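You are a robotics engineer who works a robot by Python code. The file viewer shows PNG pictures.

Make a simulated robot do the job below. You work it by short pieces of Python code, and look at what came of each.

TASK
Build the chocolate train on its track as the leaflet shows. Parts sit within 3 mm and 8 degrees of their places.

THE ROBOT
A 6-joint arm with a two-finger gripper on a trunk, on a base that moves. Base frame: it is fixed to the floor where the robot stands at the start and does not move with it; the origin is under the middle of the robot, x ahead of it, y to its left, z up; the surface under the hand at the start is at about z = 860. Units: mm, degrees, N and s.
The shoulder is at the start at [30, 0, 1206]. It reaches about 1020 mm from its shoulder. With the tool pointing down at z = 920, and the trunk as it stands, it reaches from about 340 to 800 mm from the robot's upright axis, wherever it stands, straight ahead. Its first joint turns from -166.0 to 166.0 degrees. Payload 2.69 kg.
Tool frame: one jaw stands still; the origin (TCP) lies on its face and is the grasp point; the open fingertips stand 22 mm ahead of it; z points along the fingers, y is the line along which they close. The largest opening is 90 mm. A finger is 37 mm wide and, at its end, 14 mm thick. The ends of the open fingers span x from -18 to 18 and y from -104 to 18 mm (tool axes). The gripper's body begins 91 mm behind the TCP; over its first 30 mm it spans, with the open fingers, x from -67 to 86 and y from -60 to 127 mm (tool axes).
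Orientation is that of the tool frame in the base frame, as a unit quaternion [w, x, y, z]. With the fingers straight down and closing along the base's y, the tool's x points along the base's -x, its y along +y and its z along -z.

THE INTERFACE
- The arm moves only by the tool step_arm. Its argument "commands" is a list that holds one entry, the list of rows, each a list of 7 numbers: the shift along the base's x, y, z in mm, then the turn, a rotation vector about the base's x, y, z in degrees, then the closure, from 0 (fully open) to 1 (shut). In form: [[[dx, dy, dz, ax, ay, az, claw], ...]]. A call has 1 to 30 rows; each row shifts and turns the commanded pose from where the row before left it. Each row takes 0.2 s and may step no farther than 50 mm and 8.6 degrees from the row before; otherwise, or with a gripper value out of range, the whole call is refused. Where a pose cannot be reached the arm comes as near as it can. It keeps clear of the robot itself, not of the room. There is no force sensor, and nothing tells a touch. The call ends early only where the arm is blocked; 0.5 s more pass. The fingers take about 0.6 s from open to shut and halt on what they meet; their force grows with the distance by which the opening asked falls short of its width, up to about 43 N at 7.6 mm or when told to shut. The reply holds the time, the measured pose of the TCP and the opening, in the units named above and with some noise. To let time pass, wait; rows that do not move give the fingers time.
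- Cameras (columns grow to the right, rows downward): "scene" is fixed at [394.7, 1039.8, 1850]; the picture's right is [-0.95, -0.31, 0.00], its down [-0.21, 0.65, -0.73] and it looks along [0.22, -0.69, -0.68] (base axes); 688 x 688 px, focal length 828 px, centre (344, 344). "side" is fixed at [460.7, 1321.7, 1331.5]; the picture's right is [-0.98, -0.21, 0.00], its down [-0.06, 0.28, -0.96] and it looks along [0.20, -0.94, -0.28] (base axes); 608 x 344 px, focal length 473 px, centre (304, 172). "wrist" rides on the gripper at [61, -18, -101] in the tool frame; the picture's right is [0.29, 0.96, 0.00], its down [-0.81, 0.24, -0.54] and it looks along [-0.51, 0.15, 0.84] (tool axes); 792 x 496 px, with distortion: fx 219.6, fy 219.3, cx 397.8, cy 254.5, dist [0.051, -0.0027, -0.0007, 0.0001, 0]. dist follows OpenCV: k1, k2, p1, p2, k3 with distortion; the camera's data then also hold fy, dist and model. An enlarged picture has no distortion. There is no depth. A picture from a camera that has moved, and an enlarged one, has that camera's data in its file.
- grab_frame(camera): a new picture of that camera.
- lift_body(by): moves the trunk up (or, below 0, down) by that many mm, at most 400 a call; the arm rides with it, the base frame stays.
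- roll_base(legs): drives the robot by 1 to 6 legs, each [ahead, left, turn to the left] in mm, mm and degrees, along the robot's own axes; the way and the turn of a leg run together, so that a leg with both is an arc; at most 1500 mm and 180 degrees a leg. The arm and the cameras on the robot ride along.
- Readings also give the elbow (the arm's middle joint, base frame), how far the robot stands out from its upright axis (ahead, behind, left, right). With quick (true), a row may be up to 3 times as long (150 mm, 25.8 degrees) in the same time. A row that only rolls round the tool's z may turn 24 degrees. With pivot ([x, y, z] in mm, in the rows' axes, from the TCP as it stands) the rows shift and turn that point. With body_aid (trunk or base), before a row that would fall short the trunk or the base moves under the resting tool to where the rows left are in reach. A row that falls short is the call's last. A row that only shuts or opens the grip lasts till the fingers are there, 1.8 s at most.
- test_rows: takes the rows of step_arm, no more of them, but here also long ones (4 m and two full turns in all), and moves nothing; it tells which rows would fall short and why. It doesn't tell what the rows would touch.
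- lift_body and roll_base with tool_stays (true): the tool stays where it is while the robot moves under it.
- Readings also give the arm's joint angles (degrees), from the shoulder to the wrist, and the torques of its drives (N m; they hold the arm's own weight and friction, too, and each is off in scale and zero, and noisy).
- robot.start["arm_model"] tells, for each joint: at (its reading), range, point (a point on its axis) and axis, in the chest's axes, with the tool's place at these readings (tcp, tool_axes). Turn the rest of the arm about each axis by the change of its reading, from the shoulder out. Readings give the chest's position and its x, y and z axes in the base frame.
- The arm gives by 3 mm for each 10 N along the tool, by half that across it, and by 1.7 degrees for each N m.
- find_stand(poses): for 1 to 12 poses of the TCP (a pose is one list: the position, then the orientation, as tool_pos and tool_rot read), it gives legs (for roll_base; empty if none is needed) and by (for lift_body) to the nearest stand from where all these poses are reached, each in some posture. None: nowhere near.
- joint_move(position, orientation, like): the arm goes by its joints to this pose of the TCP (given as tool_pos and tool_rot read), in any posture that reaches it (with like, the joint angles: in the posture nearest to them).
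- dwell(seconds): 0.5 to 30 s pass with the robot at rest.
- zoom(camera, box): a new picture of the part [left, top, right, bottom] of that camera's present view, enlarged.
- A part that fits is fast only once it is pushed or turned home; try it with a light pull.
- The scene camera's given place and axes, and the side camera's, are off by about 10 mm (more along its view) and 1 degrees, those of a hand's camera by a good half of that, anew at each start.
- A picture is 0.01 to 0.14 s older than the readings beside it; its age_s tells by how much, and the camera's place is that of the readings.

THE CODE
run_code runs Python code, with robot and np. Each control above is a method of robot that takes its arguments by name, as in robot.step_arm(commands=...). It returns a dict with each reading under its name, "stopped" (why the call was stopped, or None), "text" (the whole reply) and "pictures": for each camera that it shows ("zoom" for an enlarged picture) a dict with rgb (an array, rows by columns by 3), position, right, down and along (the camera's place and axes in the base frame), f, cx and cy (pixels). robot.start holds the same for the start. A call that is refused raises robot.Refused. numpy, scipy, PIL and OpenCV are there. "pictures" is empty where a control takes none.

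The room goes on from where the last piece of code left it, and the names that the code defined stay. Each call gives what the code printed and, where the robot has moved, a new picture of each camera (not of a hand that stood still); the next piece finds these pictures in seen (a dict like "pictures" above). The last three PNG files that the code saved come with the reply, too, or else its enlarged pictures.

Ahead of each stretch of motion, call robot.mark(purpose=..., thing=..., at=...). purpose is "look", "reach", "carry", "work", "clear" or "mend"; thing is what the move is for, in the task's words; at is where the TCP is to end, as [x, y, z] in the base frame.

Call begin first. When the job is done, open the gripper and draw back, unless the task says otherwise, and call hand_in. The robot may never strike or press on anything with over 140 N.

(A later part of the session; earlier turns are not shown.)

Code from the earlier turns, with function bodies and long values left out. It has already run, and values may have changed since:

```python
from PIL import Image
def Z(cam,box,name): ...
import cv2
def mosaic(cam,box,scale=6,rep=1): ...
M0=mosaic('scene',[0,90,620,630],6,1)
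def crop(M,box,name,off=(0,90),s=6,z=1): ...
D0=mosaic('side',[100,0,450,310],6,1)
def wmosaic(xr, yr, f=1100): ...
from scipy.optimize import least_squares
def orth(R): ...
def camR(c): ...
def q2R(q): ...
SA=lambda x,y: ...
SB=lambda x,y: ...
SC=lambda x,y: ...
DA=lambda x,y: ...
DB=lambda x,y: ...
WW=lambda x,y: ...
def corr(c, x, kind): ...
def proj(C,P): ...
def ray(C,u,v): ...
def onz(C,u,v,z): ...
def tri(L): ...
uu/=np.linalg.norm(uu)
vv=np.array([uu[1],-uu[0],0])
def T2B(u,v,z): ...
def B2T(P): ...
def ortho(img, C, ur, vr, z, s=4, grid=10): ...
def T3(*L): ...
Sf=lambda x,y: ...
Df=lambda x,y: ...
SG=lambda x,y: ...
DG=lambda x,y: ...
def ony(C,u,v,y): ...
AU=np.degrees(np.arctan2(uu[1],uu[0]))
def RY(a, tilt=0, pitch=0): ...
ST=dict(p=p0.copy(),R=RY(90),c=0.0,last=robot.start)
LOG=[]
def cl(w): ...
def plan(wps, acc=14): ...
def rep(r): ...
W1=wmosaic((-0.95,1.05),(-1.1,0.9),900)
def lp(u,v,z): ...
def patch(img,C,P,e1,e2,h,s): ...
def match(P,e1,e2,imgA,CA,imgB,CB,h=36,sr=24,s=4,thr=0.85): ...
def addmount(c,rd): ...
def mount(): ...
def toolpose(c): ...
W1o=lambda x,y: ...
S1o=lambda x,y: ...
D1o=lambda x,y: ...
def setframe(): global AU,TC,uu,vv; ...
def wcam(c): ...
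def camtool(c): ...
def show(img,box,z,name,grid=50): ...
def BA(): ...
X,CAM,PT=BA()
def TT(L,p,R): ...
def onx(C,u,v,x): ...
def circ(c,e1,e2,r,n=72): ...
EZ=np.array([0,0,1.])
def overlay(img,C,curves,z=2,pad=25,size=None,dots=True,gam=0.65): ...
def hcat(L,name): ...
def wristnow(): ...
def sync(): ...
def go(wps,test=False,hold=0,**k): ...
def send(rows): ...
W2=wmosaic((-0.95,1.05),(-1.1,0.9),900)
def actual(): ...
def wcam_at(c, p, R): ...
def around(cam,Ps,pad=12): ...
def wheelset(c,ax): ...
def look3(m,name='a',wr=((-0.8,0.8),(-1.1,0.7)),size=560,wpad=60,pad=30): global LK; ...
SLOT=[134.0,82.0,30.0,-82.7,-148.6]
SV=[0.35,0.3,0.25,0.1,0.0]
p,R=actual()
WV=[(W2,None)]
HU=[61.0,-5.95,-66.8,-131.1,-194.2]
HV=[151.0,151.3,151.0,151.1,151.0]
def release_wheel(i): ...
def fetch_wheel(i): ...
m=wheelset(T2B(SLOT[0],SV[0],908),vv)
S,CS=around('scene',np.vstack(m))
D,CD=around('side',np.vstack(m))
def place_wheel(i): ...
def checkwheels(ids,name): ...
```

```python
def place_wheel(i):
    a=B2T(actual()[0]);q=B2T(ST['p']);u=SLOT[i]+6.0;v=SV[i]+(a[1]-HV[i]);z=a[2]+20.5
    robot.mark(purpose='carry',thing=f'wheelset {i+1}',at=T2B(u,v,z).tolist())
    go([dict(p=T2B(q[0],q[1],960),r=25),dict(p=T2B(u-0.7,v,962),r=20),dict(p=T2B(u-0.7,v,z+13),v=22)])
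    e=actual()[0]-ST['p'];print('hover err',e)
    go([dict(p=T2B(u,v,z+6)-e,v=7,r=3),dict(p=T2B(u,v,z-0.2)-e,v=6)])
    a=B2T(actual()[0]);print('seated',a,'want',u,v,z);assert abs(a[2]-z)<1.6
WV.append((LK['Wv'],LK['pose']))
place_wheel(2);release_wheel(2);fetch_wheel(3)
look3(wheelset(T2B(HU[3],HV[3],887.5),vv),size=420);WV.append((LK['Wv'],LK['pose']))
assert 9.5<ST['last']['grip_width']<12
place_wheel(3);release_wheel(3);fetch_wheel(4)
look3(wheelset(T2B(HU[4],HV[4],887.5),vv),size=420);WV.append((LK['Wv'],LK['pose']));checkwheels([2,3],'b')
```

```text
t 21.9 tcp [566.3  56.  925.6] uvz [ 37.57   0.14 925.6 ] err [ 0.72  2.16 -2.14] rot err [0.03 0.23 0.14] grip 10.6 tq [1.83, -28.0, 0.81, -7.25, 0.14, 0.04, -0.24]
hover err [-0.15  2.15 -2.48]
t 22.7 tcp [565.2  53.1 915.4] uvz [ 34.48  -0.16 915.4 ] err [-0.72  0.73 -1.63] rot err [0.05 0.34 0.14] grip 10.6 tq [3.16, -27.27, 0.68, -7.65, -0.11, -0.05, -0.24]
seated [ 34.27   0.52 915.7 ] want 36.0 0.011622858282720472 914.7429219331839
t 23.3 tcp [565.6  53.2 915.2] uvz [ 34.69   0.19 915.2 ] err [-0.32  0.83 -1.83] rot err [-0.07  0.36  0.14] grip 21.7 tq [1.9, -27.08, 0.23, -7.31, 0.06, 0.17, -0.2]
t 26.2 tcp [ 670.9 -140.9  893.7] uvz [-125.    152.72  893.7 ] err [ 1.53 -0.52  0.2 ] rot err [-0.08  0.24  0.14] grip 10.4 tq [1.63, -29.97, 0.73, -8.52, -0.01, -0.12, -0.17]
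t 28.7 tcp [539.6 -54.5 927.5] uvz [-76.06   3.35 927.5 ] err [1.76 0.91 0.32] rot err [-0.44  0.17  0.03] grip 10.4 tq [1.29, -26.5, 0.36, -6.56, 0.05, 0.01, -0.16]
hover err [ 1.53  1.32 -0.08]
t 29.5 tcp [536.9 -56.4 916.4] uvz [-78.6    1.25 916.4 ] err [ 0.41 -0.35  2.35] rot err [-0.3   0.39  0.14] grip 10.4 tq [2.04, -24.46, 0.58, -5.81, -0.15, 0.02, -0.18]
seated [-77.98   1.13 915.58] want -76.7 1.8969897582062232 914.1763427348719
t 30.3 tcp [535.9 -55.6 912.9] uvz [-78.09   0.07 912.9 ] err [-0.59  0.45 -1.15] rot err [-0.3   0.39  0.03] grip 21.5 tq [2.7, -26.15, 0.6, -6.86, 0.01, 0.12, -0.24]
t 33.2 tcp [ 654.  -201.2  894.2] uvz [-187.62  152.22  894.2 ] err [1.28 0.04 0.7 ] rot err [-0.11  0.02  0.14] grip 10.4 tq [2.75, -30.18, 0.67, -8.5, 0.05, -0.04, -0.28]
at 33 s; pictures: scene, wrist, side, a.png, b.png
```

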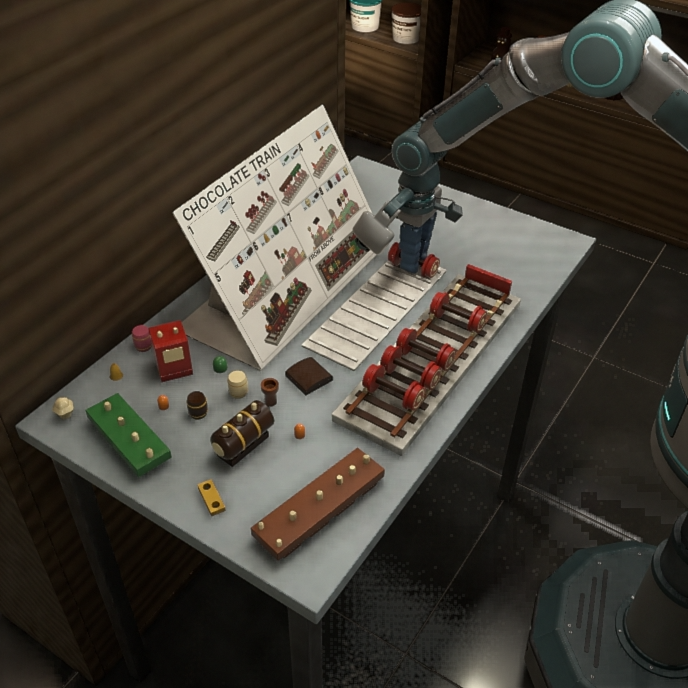

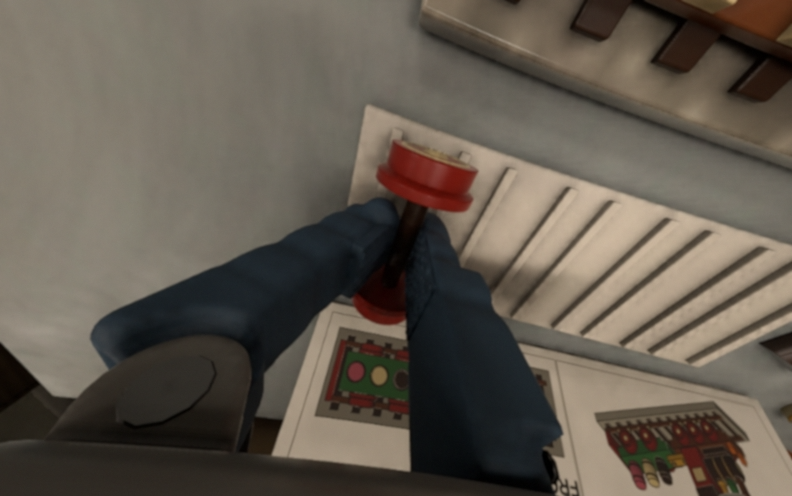

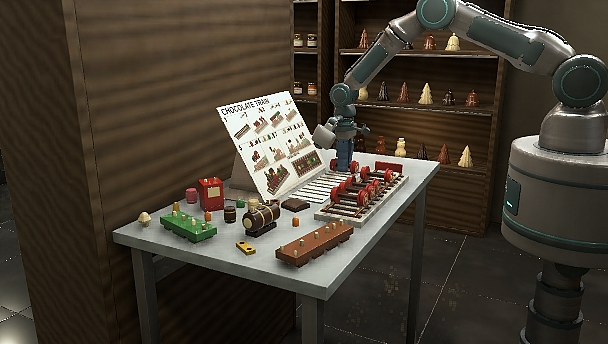

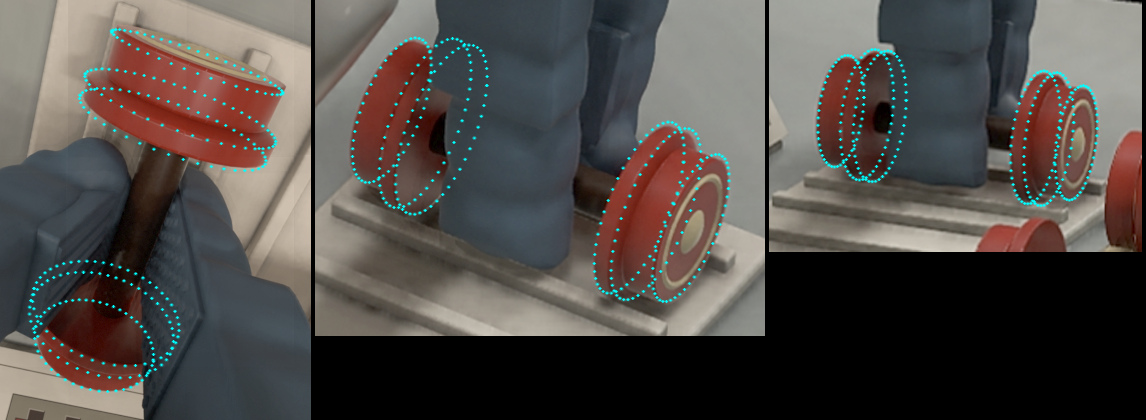

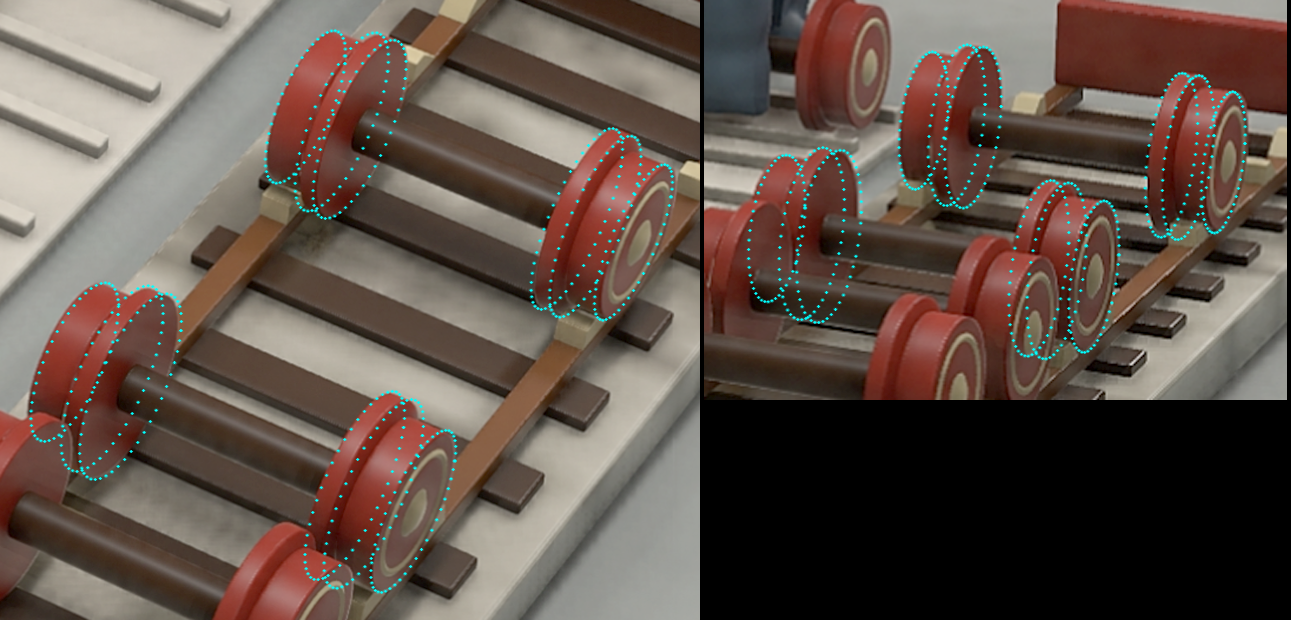

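```python
def planeview(img,C,P,e1,e2,r1,r2,s=6,grid=10,gam=0.6):
    A,B=np.meshgrid(np.arange(r1[0],r1[1],1/s),np.arange(r2[1],r2[0],-1/s))
    m=proj(C,P+A[...,None]*e1+B[...,None]*e2).astype(np.float32)
    o=cv2.remap(img,m[...,0],m[...,1],cv2.INTER_CUBIC);o=(255*(o/255.)**gam).astype(np.uint8)
    for a in range(int(np.ceil(r1[0]/grid))*grid,int(r1[1]),grid):
        x=int(round((a-r1[0])*s));cv2.line(o,(x,0),(x,8),(0,255,255),1);cv2.putText(o,str(a),(x-10,20),0,0.4,(0,255,255),1)
    for b in range(int(np.ceil(r2[0]/grid))*grid,int(r2[1]),grid):
        y=int(round((r2[1]-b)*s));cv2.line(o,(0,y),(8,y),(0,255,255),1);cv2.putText(o,str(b),(10,y+4),0,0.4,(0,255,255),1)
    return o
def unit(v): v=np.array(v,float);return v/np.linalg.norm(v)
def flat(P): return np.array([P[0],P[1],0.])
bu=unit(flat((PT['B6']+PT['B7'])/2+PT['B5']-PT['B1']-PT['B2']));bv=np.array([bu[1],-bu[0],0])
print('brown yaw',np.degrees(np.arctan2(bu[1],bu[0])),[(n,round((PT[n]-PT['B4'])@bu,2),round((PT[n]-PT['B4'])@bv,2),round(PT[n][2],1)) for n in ['B1','B2','B3','B5','B6','B7']])
gu=unit(flat(PT['G4']-PT['G1']));gv=np.array([gu[1],-gu[0],0])
print('green yaw',np.degrees(np.arctan2(gu[1],gu[0])),[(n,round((PT[n]-PT['G2'])@gu,2),round((PT[n]-PT['G2'])@gv,2),round(PT[n][2],1)) for n in ['G1','G3','G4']])
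Z0=np.array([0,0,860.])
a=planeview(D0['rgb'],CAM['D'],flat(PT['B4'])+Z0-bv*24,-bu,EZ,(-115,115),(-8,50))
b=planeview(D0['rgb'],CAM['D'],flat(PT['G2'])+Z0-gv*24,gu,EZ,(-95,135),(-8,50))
c=planeview(M0['rgb'],CAM['S'],flat(PT['B4'])+EZ*887.3,-bu,bv,(-115,115),(-40,40))
Image.fromarray(np.vstack([a,b,c])).save('a.png')
def facing(C,P): d=unit(flat(P-C['p']));return np.array([d[1],-d[0],0])
L=[]
for n in ['B5','B7','G4','O1','C2']:
    L.append(planeview(D0['rgb'],CAM['D'],PT[n],facing(CAM['D'],PT[n]),EZ,(-12,12),(-18,6),s=12,grid=5))
hcat(L,'b')
```

```text
brown yaw 62.21738871764807 [('B1', np.float64(-93.42), np.float64(-0.37), np.float64(899.2)), ('B2', np.float64(-64.87), np.float64(-0.14), np.float64(899.2)), ('B3', np.float64(-38.82), np.float64(-0.14), np.float64(899.2)), ('B5', np.float64(49.68), np.float64(-0.2), np.float64(899.2)), ('B6', np.float64(91.97), np.float64(18.77), np.float64(896.3)), ('B7', np.float64(92.03), np.float64(-19.39), np.float64(896.4))]
green yaw 149.36582900541032 [('G1', np.float64(-41.22), np.float64(-0.13), np.float64(899.2)), ('G3', np.float64(40.83), np.float64(0.13), np.float64(899.2)), ('G4', np.float64(81.77), np.float64(-0.13), np.float64(899.2))]
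at 33 s; pictures: a.png, b.png
```

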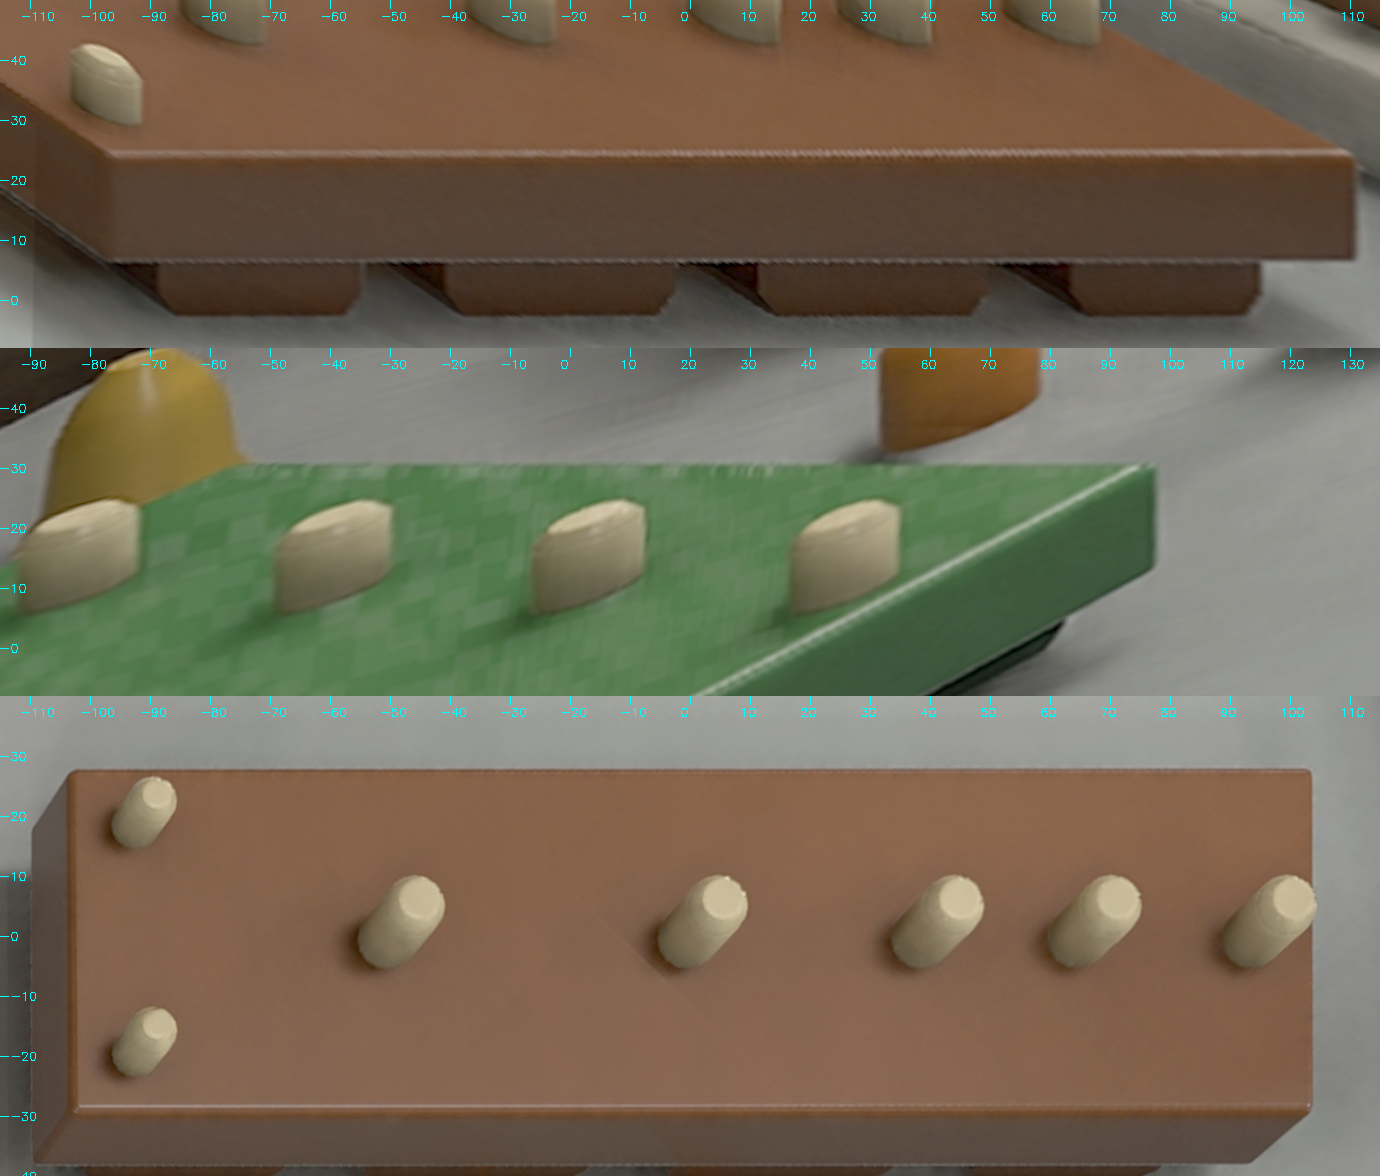

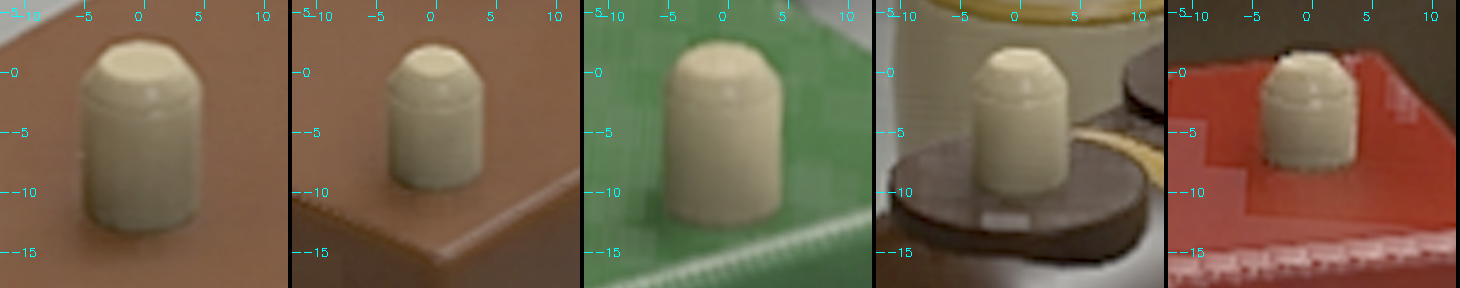

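```python
def place_wheel(i):
    a=B2T(actual()[0]);q=B2T(ST['p']);u=SLOT[i]+6.0;v=SV[i]+(a[1]-HV[i]);z=a[2]+20.5
    robot.mark(purpose='carry',thing=f'wheelset {i+1}',at=T2B(u,v,z).tolist())
    go([dict(p=T2B(q[0],q[1],960),r=25),dict(p=T2B(u-0.7,v-0.5,962),r=20),dict(p=T2B(u-0.7,v-0.5,z+13),v=22)])
    e=actual()[0]-T2B(u,v,z+13);print('hover err',e)
    P=ST['p']-e*[0.6,0.6,0.6]
    go([dict(p=P-EZ*7,v=7,r=3),dict(p=P-EZ*13.2,v=6)])
    a=B2T(actual()[0]);print('seated',a,'want',u,v,z);assert abs(a[2]-z)<1.8
place_wheel(4);release_wheel(4)
AB=np.degrees(np.arctan2(bu[1],bu[0]))
gB=flat(PT['B5'])+bu*8.5-bv*0.2
robot.mark(purpose='reach',thing='brown chassis',at=(gB+EZ*910.7).tolist())
q=B2T(ST['p'])
go([dict(p=T2B(q[0]+2,q[1],q[2]+3),v=6,r=2),dict(p=T2B(q[0]+2,q[1],990),r=30),dict(p=gB+EZ*990,R=RY(AB),c=cl(68),r=35),dict(p=gB+EZ*932,v=25)])
p,R=actual();print(p-gB)
W3=wmosaic((-0.95,1.05),(-1.1,0.9),900);WV.append((W3,(p,R)))
pts=[p+R@np.array(x) for x in [(20,20,45),(-20,20,45),(20,-90,45),(-20,-90,45),(0,0,-90),(0,-70,-90)]]
S,CS=around('scene',pts);D,CD=around('side',pts)
a=show(W3['rgb'],(150,550,1150,1450),0.8,None,100);b=show(S,(0,0,S.shape[1],S.shape[0]),1,None);c=show(D,(0,0,D.shape[1],D.shape[0]),1.5,None)
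hcat([a,b,c],'a');checkwheels([3,4],'b')
```

```text
t 35.5 tcp [ 519.4 -119.4  927. ] uvz [-143.99    0.88  927.  ] err [ 0.21 -0.77 -0.42] rot err [-0.08  0.24  0.14] grip 4.7 tq [2.09, -25.73, 0.45, -7.13, 0.14, 0.14, -0.23]
hover err [-0.75 -1.72 -0.11]
t 36.9 tcp [ 520.4 -118.6  913.1] uvz [-142.95    1.64  913.1 ] err [ 0.76 -1.   -1.19] rot err [-0.08  0.24  0.14] grip 4.7 tq [1.79, -27.08, 0.59, -6.47, 0.1, 0.08, -0.2]
seated [-142.43    1.96  913.54] want -142.6 0.9747364634395979 914.4193698607982
t 38.0 tcp [ 519.9 -118.5  913.4] uvz [-142.99    1.13  913.4 ] err [ 0.26 -0.9  -0.89] rot err [0.05 0.34 0.14] grip 21.8 tq [1.64, -26.41, 0.49, -6.49, 0.15, 0.09, -0.22]
t 43.0 tcp [664.7 425.6 931.3] uvz [420.04  -1.85 931.3 ] err [ 0.74  1.48 -0.7 ] rot err [ 0.11 -0.03  0.13] grip 67.7 tq [1.99, -35.72, 0.54, -11.52, 0.15, 0.16, -0.21]
[  1.12   1.47 930.94]
at 43 s; pictures: scene, wrist, side, b.png
```

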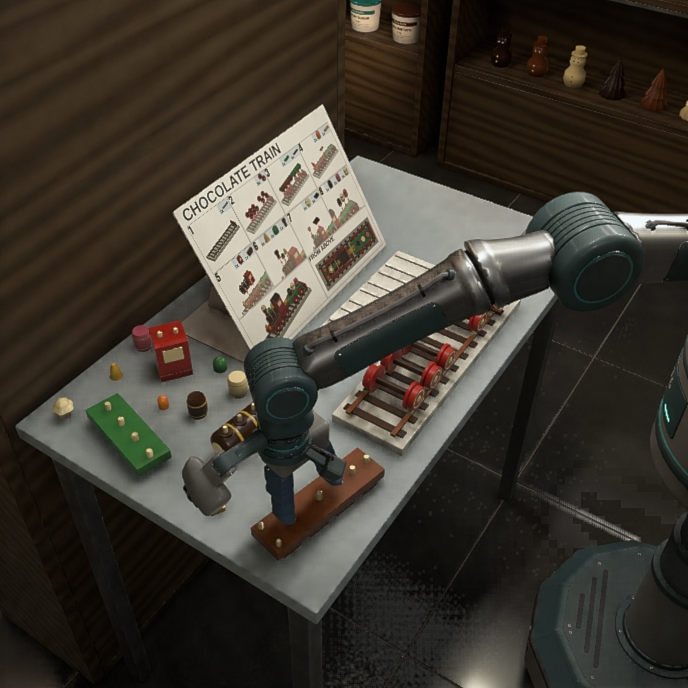

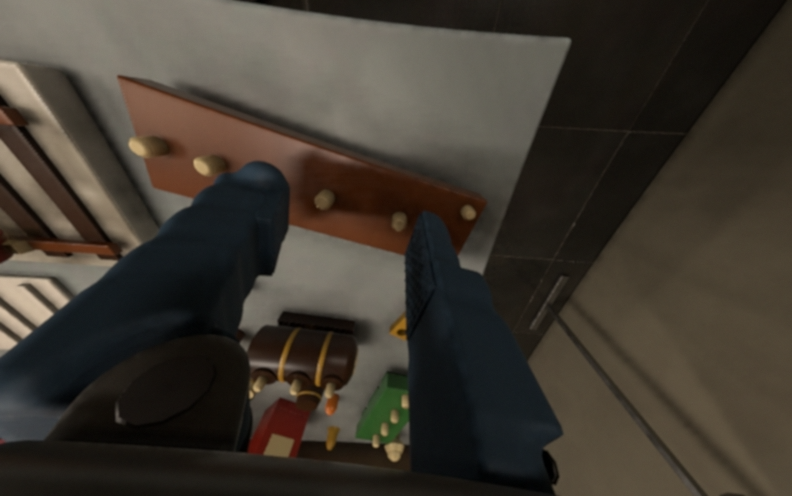

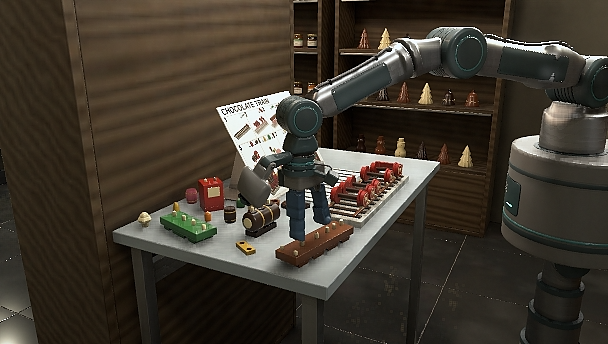

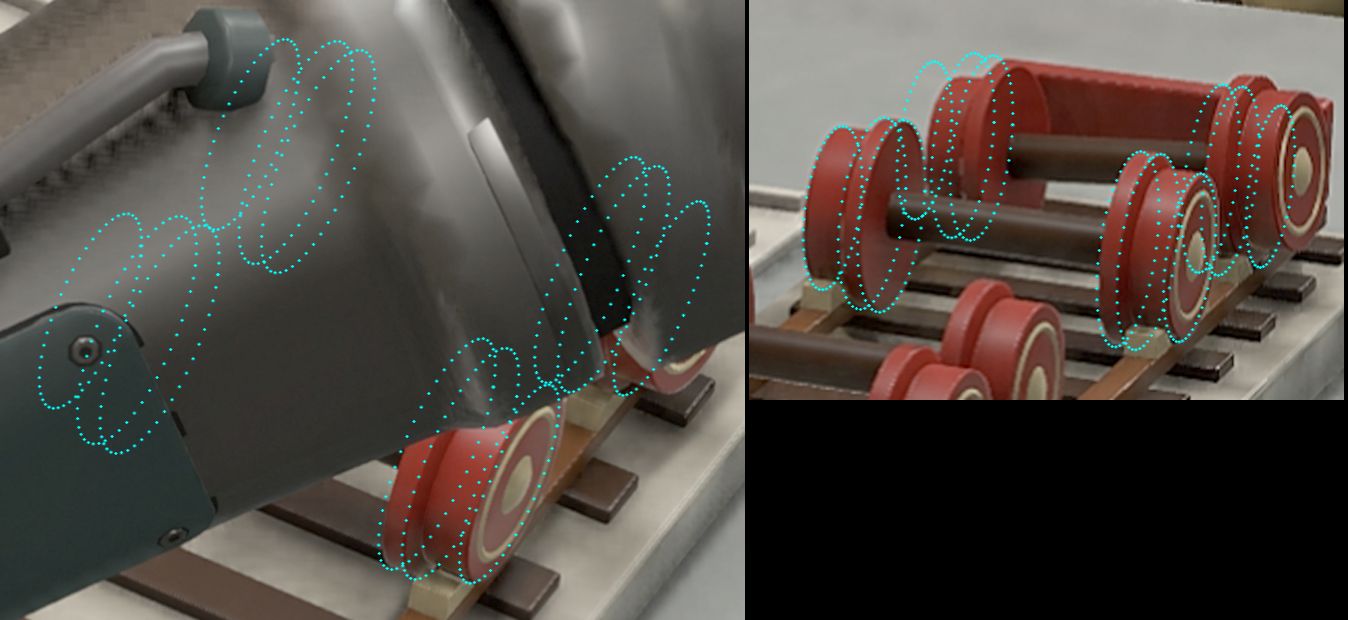

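```python
D5,CD5=around('side',[T2B(-130,60,880),T2B(-210,-60,940),T2B(-130,-60,880),T2B(-210,60,940)])
im=show(D5,(0,0,D5.shape[1],D5.shape[0]),2.5,'w5')
print([ (round(l[2]['clock'],1),l[2]['grip_width']) for l in LOG])
p3,R3=WV[-1][1]
pts=[p3+R3@np.array(x) for x in [(20,20,45),(-20,20,45),(20,-90,45),(-20,-90,45),(0,0,-60),(0,-70,-60)]]
S3,CS3=around('scene',pts,4);D3,CD3=around('side',pts,4)
a=show(W3['rgb'],(150,550,1150,1450),0.6,None,100);b=show(S3,(0,0,S3.shape[1],S3.shape[0]),1,None);c=show(D3,(0,0,D3.shape[1],D3.shape[0]),2,None)
hcat([a,b,c],'jaw');print(a.shape,b.shape,c.shape)
```

```text
[(3.0, 29.6), (4.7, 17.7), (5.7, 10.6), (8.1, 10.6), (9.1, 10.6), (9.6, 22.5), (12.7, 10.6), (15.2, 10.6), (15.8, 22.6), (19.5, 10.6), (21.9, 10.6), (22.7, 10.6), (23.3, 21.7), (26.2, 10.4), (28.7, 10.4), (29.5, 10.4), (30.3, 21.5), (33.2, 10.4), (35.5, 4.7), (36.9, 4.7), (38.0, 21.8), (43.0, 67.7)]
(540, 600, 3) (606, 510, 3) (828, 648, 3)
at 43 s; pictures: w5.png, jaw.png
```

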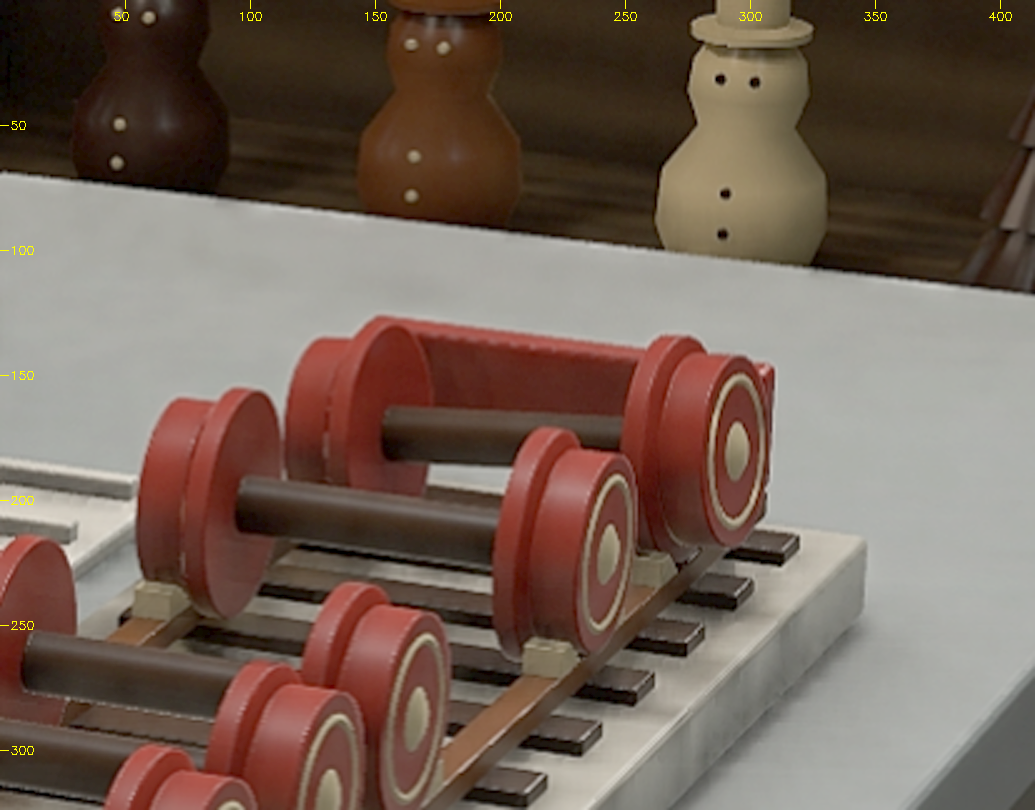

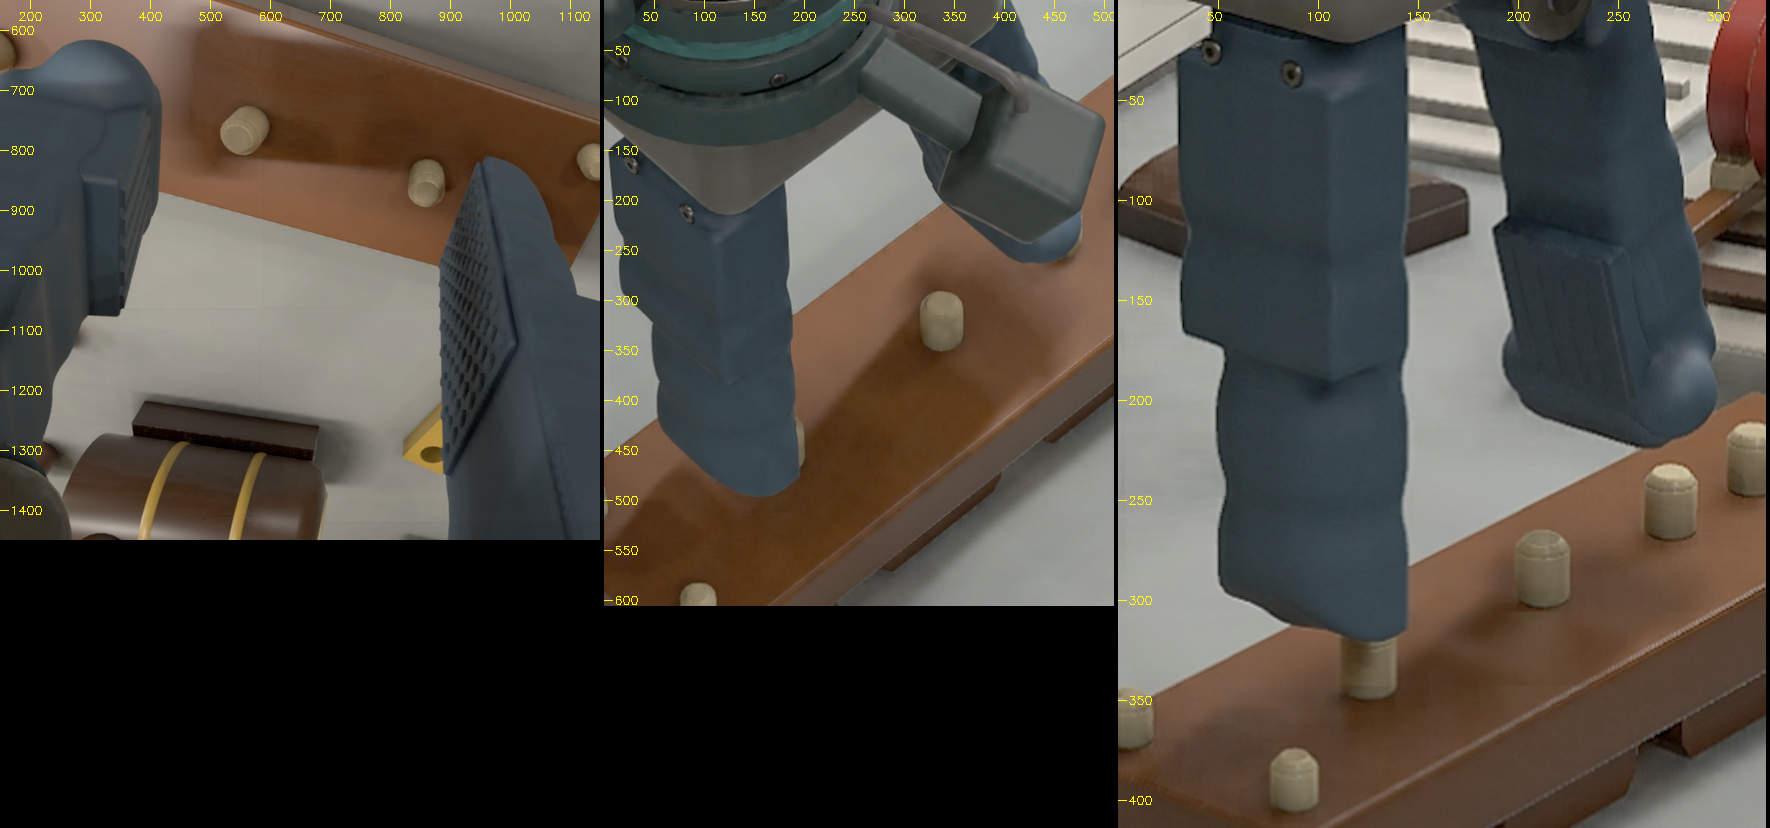

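```python
def totool(C,p,R): C=dict(C);C['R']=C['R']@R;C['p']=R.T@(C['p']-p);return C
CT=camtool(W1)
cD=totool(CD3,p3,R3);cS=totool(CS3,p3,R3)
for n,L in {'pad up':[(CT,355,850),(cD,241,131)],'pad low':[(CT,398,730),(cD,257,200)],'pad up far':[(CT,348,1075),(cD,188,117)],'screw':[(cD,86.5,37),(cS,83,212)],'ftip':[(cS,170,496),(cD,130,320)]}.items():
    P=tri(L);print(n,P,[np.round(proj(C,P)-[u,v],1) for C,u,v in L])
def sph(C,c,r,n=48):
    d=np.array(c)-C['p'];L=np.linalg.norm(d);d/=L;e1=unit(np.cross(d,[0.3,0.2,1]));e2=np.cross(d,e1)
    return circ(np.array(c)-d*r*r/L,e1,e2,r*np.sqrt(1-r*r/L/L),n)
# silhouette points of the near bulb
sil=[(CT,[(232,655),(262,626),(300,617),(350,630),(392,670),(413,720)]),(cD,[(299,198),(296,209),(288,217),(297,184)]),(cS,[(478,235),(470,254)])]
def rs(x):
    o=[]
    for C,L in sil:
        for u,v in L: d=ray(C,u,v);w=x[:3]-C['p'];o.append(np.linalg.norm(w-d*(w@d))-x[3])
    return o
s=least_squares(rs,[10,-76,8,9]);print(s.x,s.fun)
c=s.x[:3];r_=s.x[3]
ims=[overlay(img,C,[sph(C,c,r_),sph(C,c*[-1,1,1],r_)],size=520,pad=pd,gam=0.5) for img,C,pd in [(W3['rgb'],CT,120),(D3,cD,45),(S3,cS,40)]]
hcat(ims,'jaw')
q=tri([(CAM['S'],*SA(1333,337)[1:]),(CAM['D'],*DB(1194,220)[1:])]);print('buffer',B2T(q))
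for z in (909,911,913): print(z,B2T(onz(CD5,295,181,z)))
for z in (904,906,908): print(z,B2T(onz(CD5,157,174,z)))
```

```text
pad up [ 13.66 -59.06 -26.97] [array([-0.2, -0.5]), array([-0.1, -0. ])]
pad low [ 13.41 -68.41   2.78] [array([-2.5, -4.9]), array([-1.6, -0.2])]
pad up far [-12.4  -60.   -26.24] [array([-0.5, -8.7]), array([-2. , -1.5])]
screw [ 10.25  20.73 -83.8 ] [array([0.6, 0.1]), array([-0.9, -0.3])]
ftip [19.14  9.11 20.93] [array([-1.5, -0.4]), array([1. , 0.2])]
[ 12.64 -78.88   5.81   9.77] [-1.25 -1.23 -1.07 -0.88 -0.63  0.63  0.49  0.17 -0.55  1.12  1.3   1.9 ]
buffer [-205.48  -44.58  915.22]
909 [-160.36  -50.08  909.  ]
911 [-153.82  -51.89  911.  ]
913 [-147.27  -53.7   913.  ]
904 [-156.66   23.18  904.  ]
906 [-150.21   21.05  906.  ]
908 [-143.75   18.92  908.  ]
at 43 s; pictures: jaw.png
```

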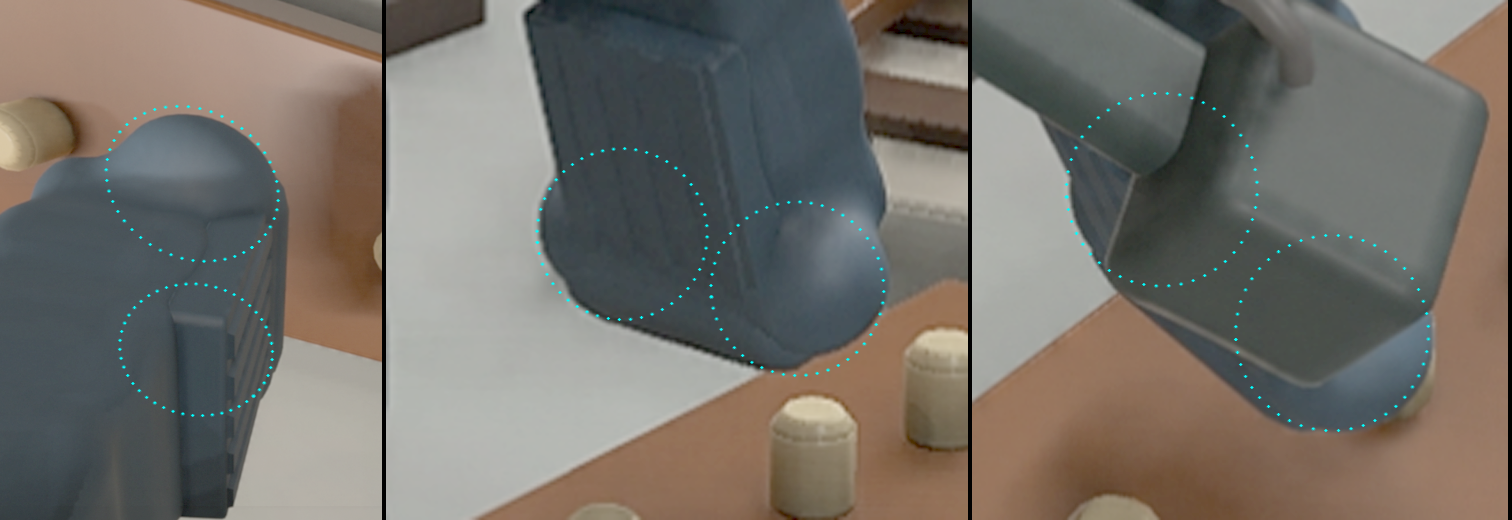

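```python
def showg(img,box,z,g=0.4,gain=1.3):
    l,t,r,b=box;im=cv2.resize(img[t:b,l:r],None,fx=z,fy=z,interpolation=cv2.INTER_CUBIC);im=(255*np.clip(gain*(im/255.)**g-0.15,0,1)).astype(np.uint8)
    for x in range((l//50+1)*50,r,50): cv2.putText(im,'|'+str(x),(int((x-l)*z)-2,12),0,0.4,(255,255,0),1)
    for y in range((t//50+1)*50,b,50): cv2.putText(im,'-'+str(y),(0,int((y-t)*z)+4),0,0.4,(255,255,0),1)
    return im
print(len(WV),[w[0]['cx'] for w in WV])
w5=WV[-2][0];ox=int(855-w5['cx'])
A=showg(W2['rgb'],(620,700,1020,1200),1.5);B=showg(w5['rgb'],(620-ox,700,1020-ox,1200),1.5);Cc=showg(W1['rgb'],(480,680,780,1180),1.5)
hcat([A,B,Cc],'jaw')
print(tri([(CT,413,722),(cD,265,221)]))
```

```text
7 [np.float64(855.0), np.float64(720.0), np.float64(720.0), np.float64(720.0), np.float64(720.0), np.float64(720.0), np.float64(855.0)]
[ 12.63 -71.4   11.98]
at 43 s; pictures: jaw.png
```

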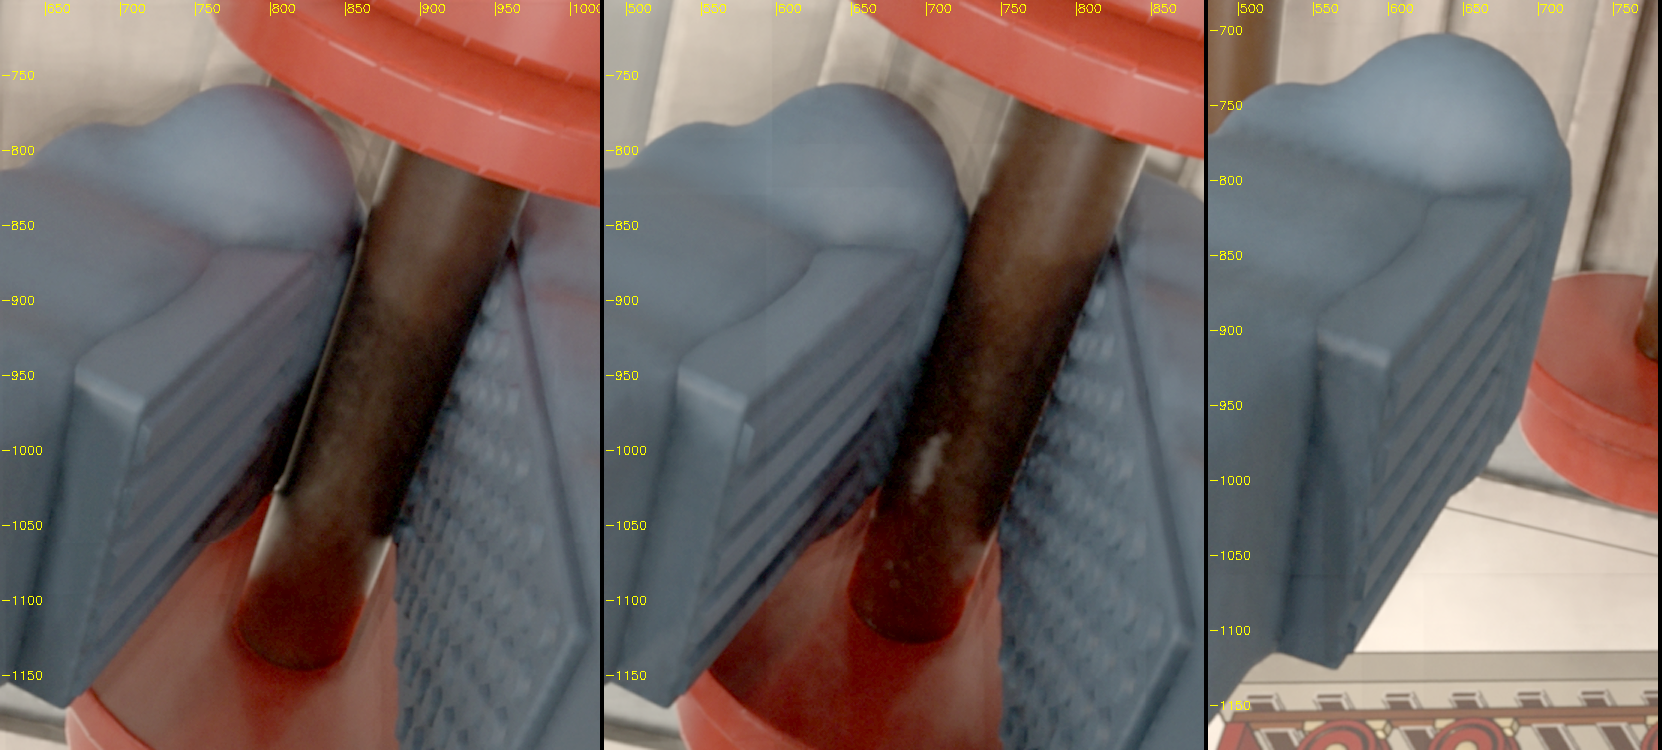

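```python
robot.mark(purpose='mend',thing='wheelset 5',at=T2B(-141,-8,912).tolist())
P=ST['p']
go([dict(p=P+EZ*55,r=35),dict(p=T2B(-141,-8,990),R=RY(AU),c=cl(30),r=25),dict(p=T2B(-141,-8,962),v=25)])
ax=unit(vv-EZ*0.075);m=wheelset(T2B(-150.5,-8,908.3),ax)
look3(m,size=620)
```

```text
t 47.5 tcp [ 512.2 -112.8  962.1] uvz [-139.51   -7.8   962.1 ] err [0.59 1.39 0.1 ] rot err [-0.11  0.02 -0.31] grip 29.6 tq [1.19, -24.78, 0.61, -7.46, 0.07, 0.12, -0.12]
at 47 s; pictures: scene, wrist, side, a.png
```

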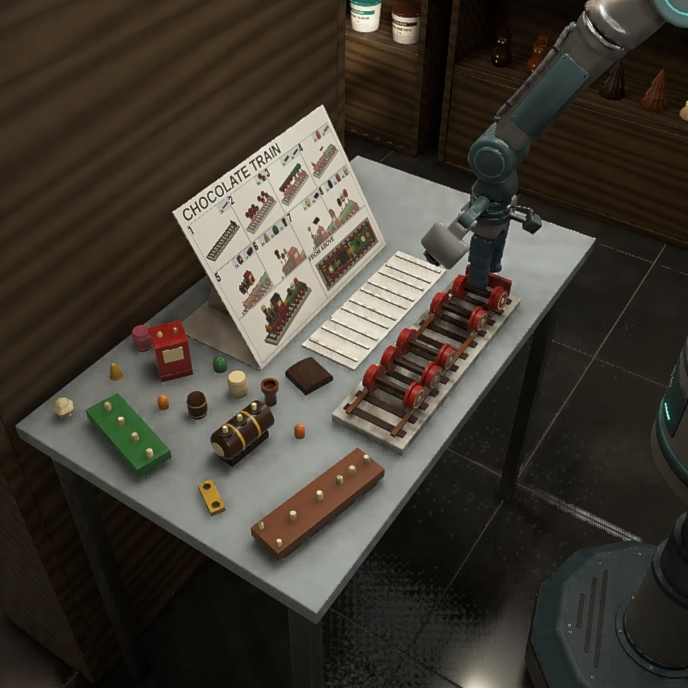

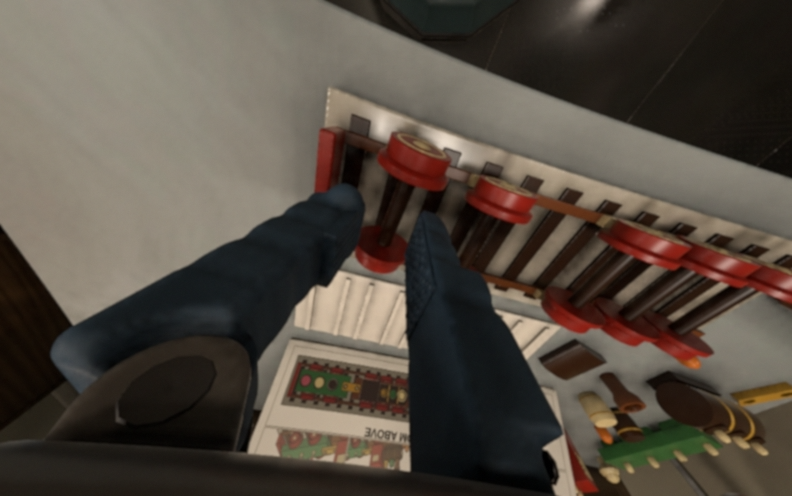

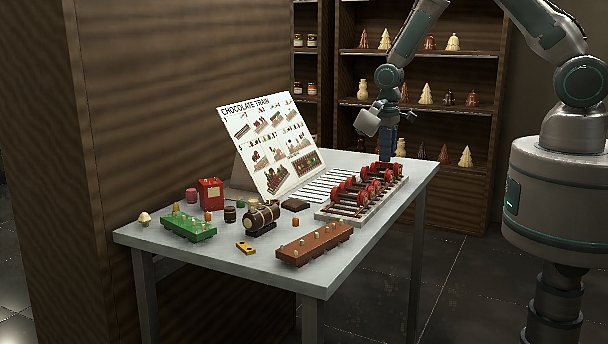

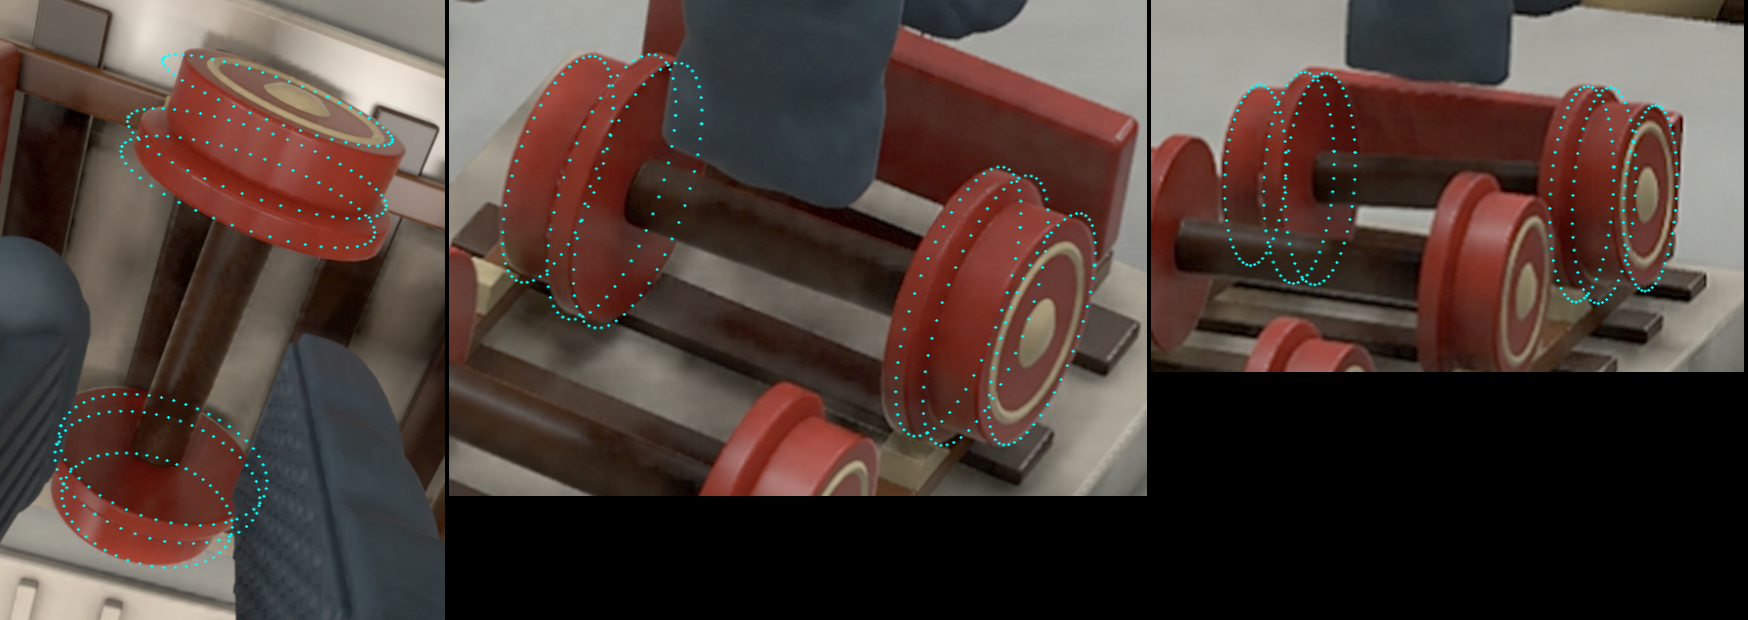

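```python
ax=unit(vv-EZ*0.075-uu*0.05);c5=T2B(-150.5,-7.5,908.5)
xt=-ax;yt=unit(np.cross(-EZ,xt));zt=np.cross(xt,yt);R5=np.c_[xt,yt,zt]
g=c5+6.1*yt-2.5*zt;e=np.array([0.4,0.8,-0.3])
robot.mark(purpose='mend',thing='wheelset 5',at=g.tolist())
go([dict(p=g+4*yt-zt*25-e,R=R5,r=10,v=20),dict(p=g+4*yt-e,v=15,r=2),dict(p=g-e,c=cl(17),v=4),dict(c=cl(5.5))],hold=1)
p,R=actual();print('axle in tool',R.T@(c5-p))
look3(wheelset(c5,ax),size=560)
```

```text
t 49.3 tcp [ 512.3 -117.5  909.3] uvz [-144.02   -6.47  909.3 ] err [ 1.03  1.04 -1.99] rot err [0.06 0.23 0.11] grip 8.5 tq [1.95, -26.89, 0.3, -6.87, 0.2, 0.3, -0.24]
axle in tool [ 0.34 -6.68  1.35]
at 49 s; pictures: scene, wrist, side, a.png
```

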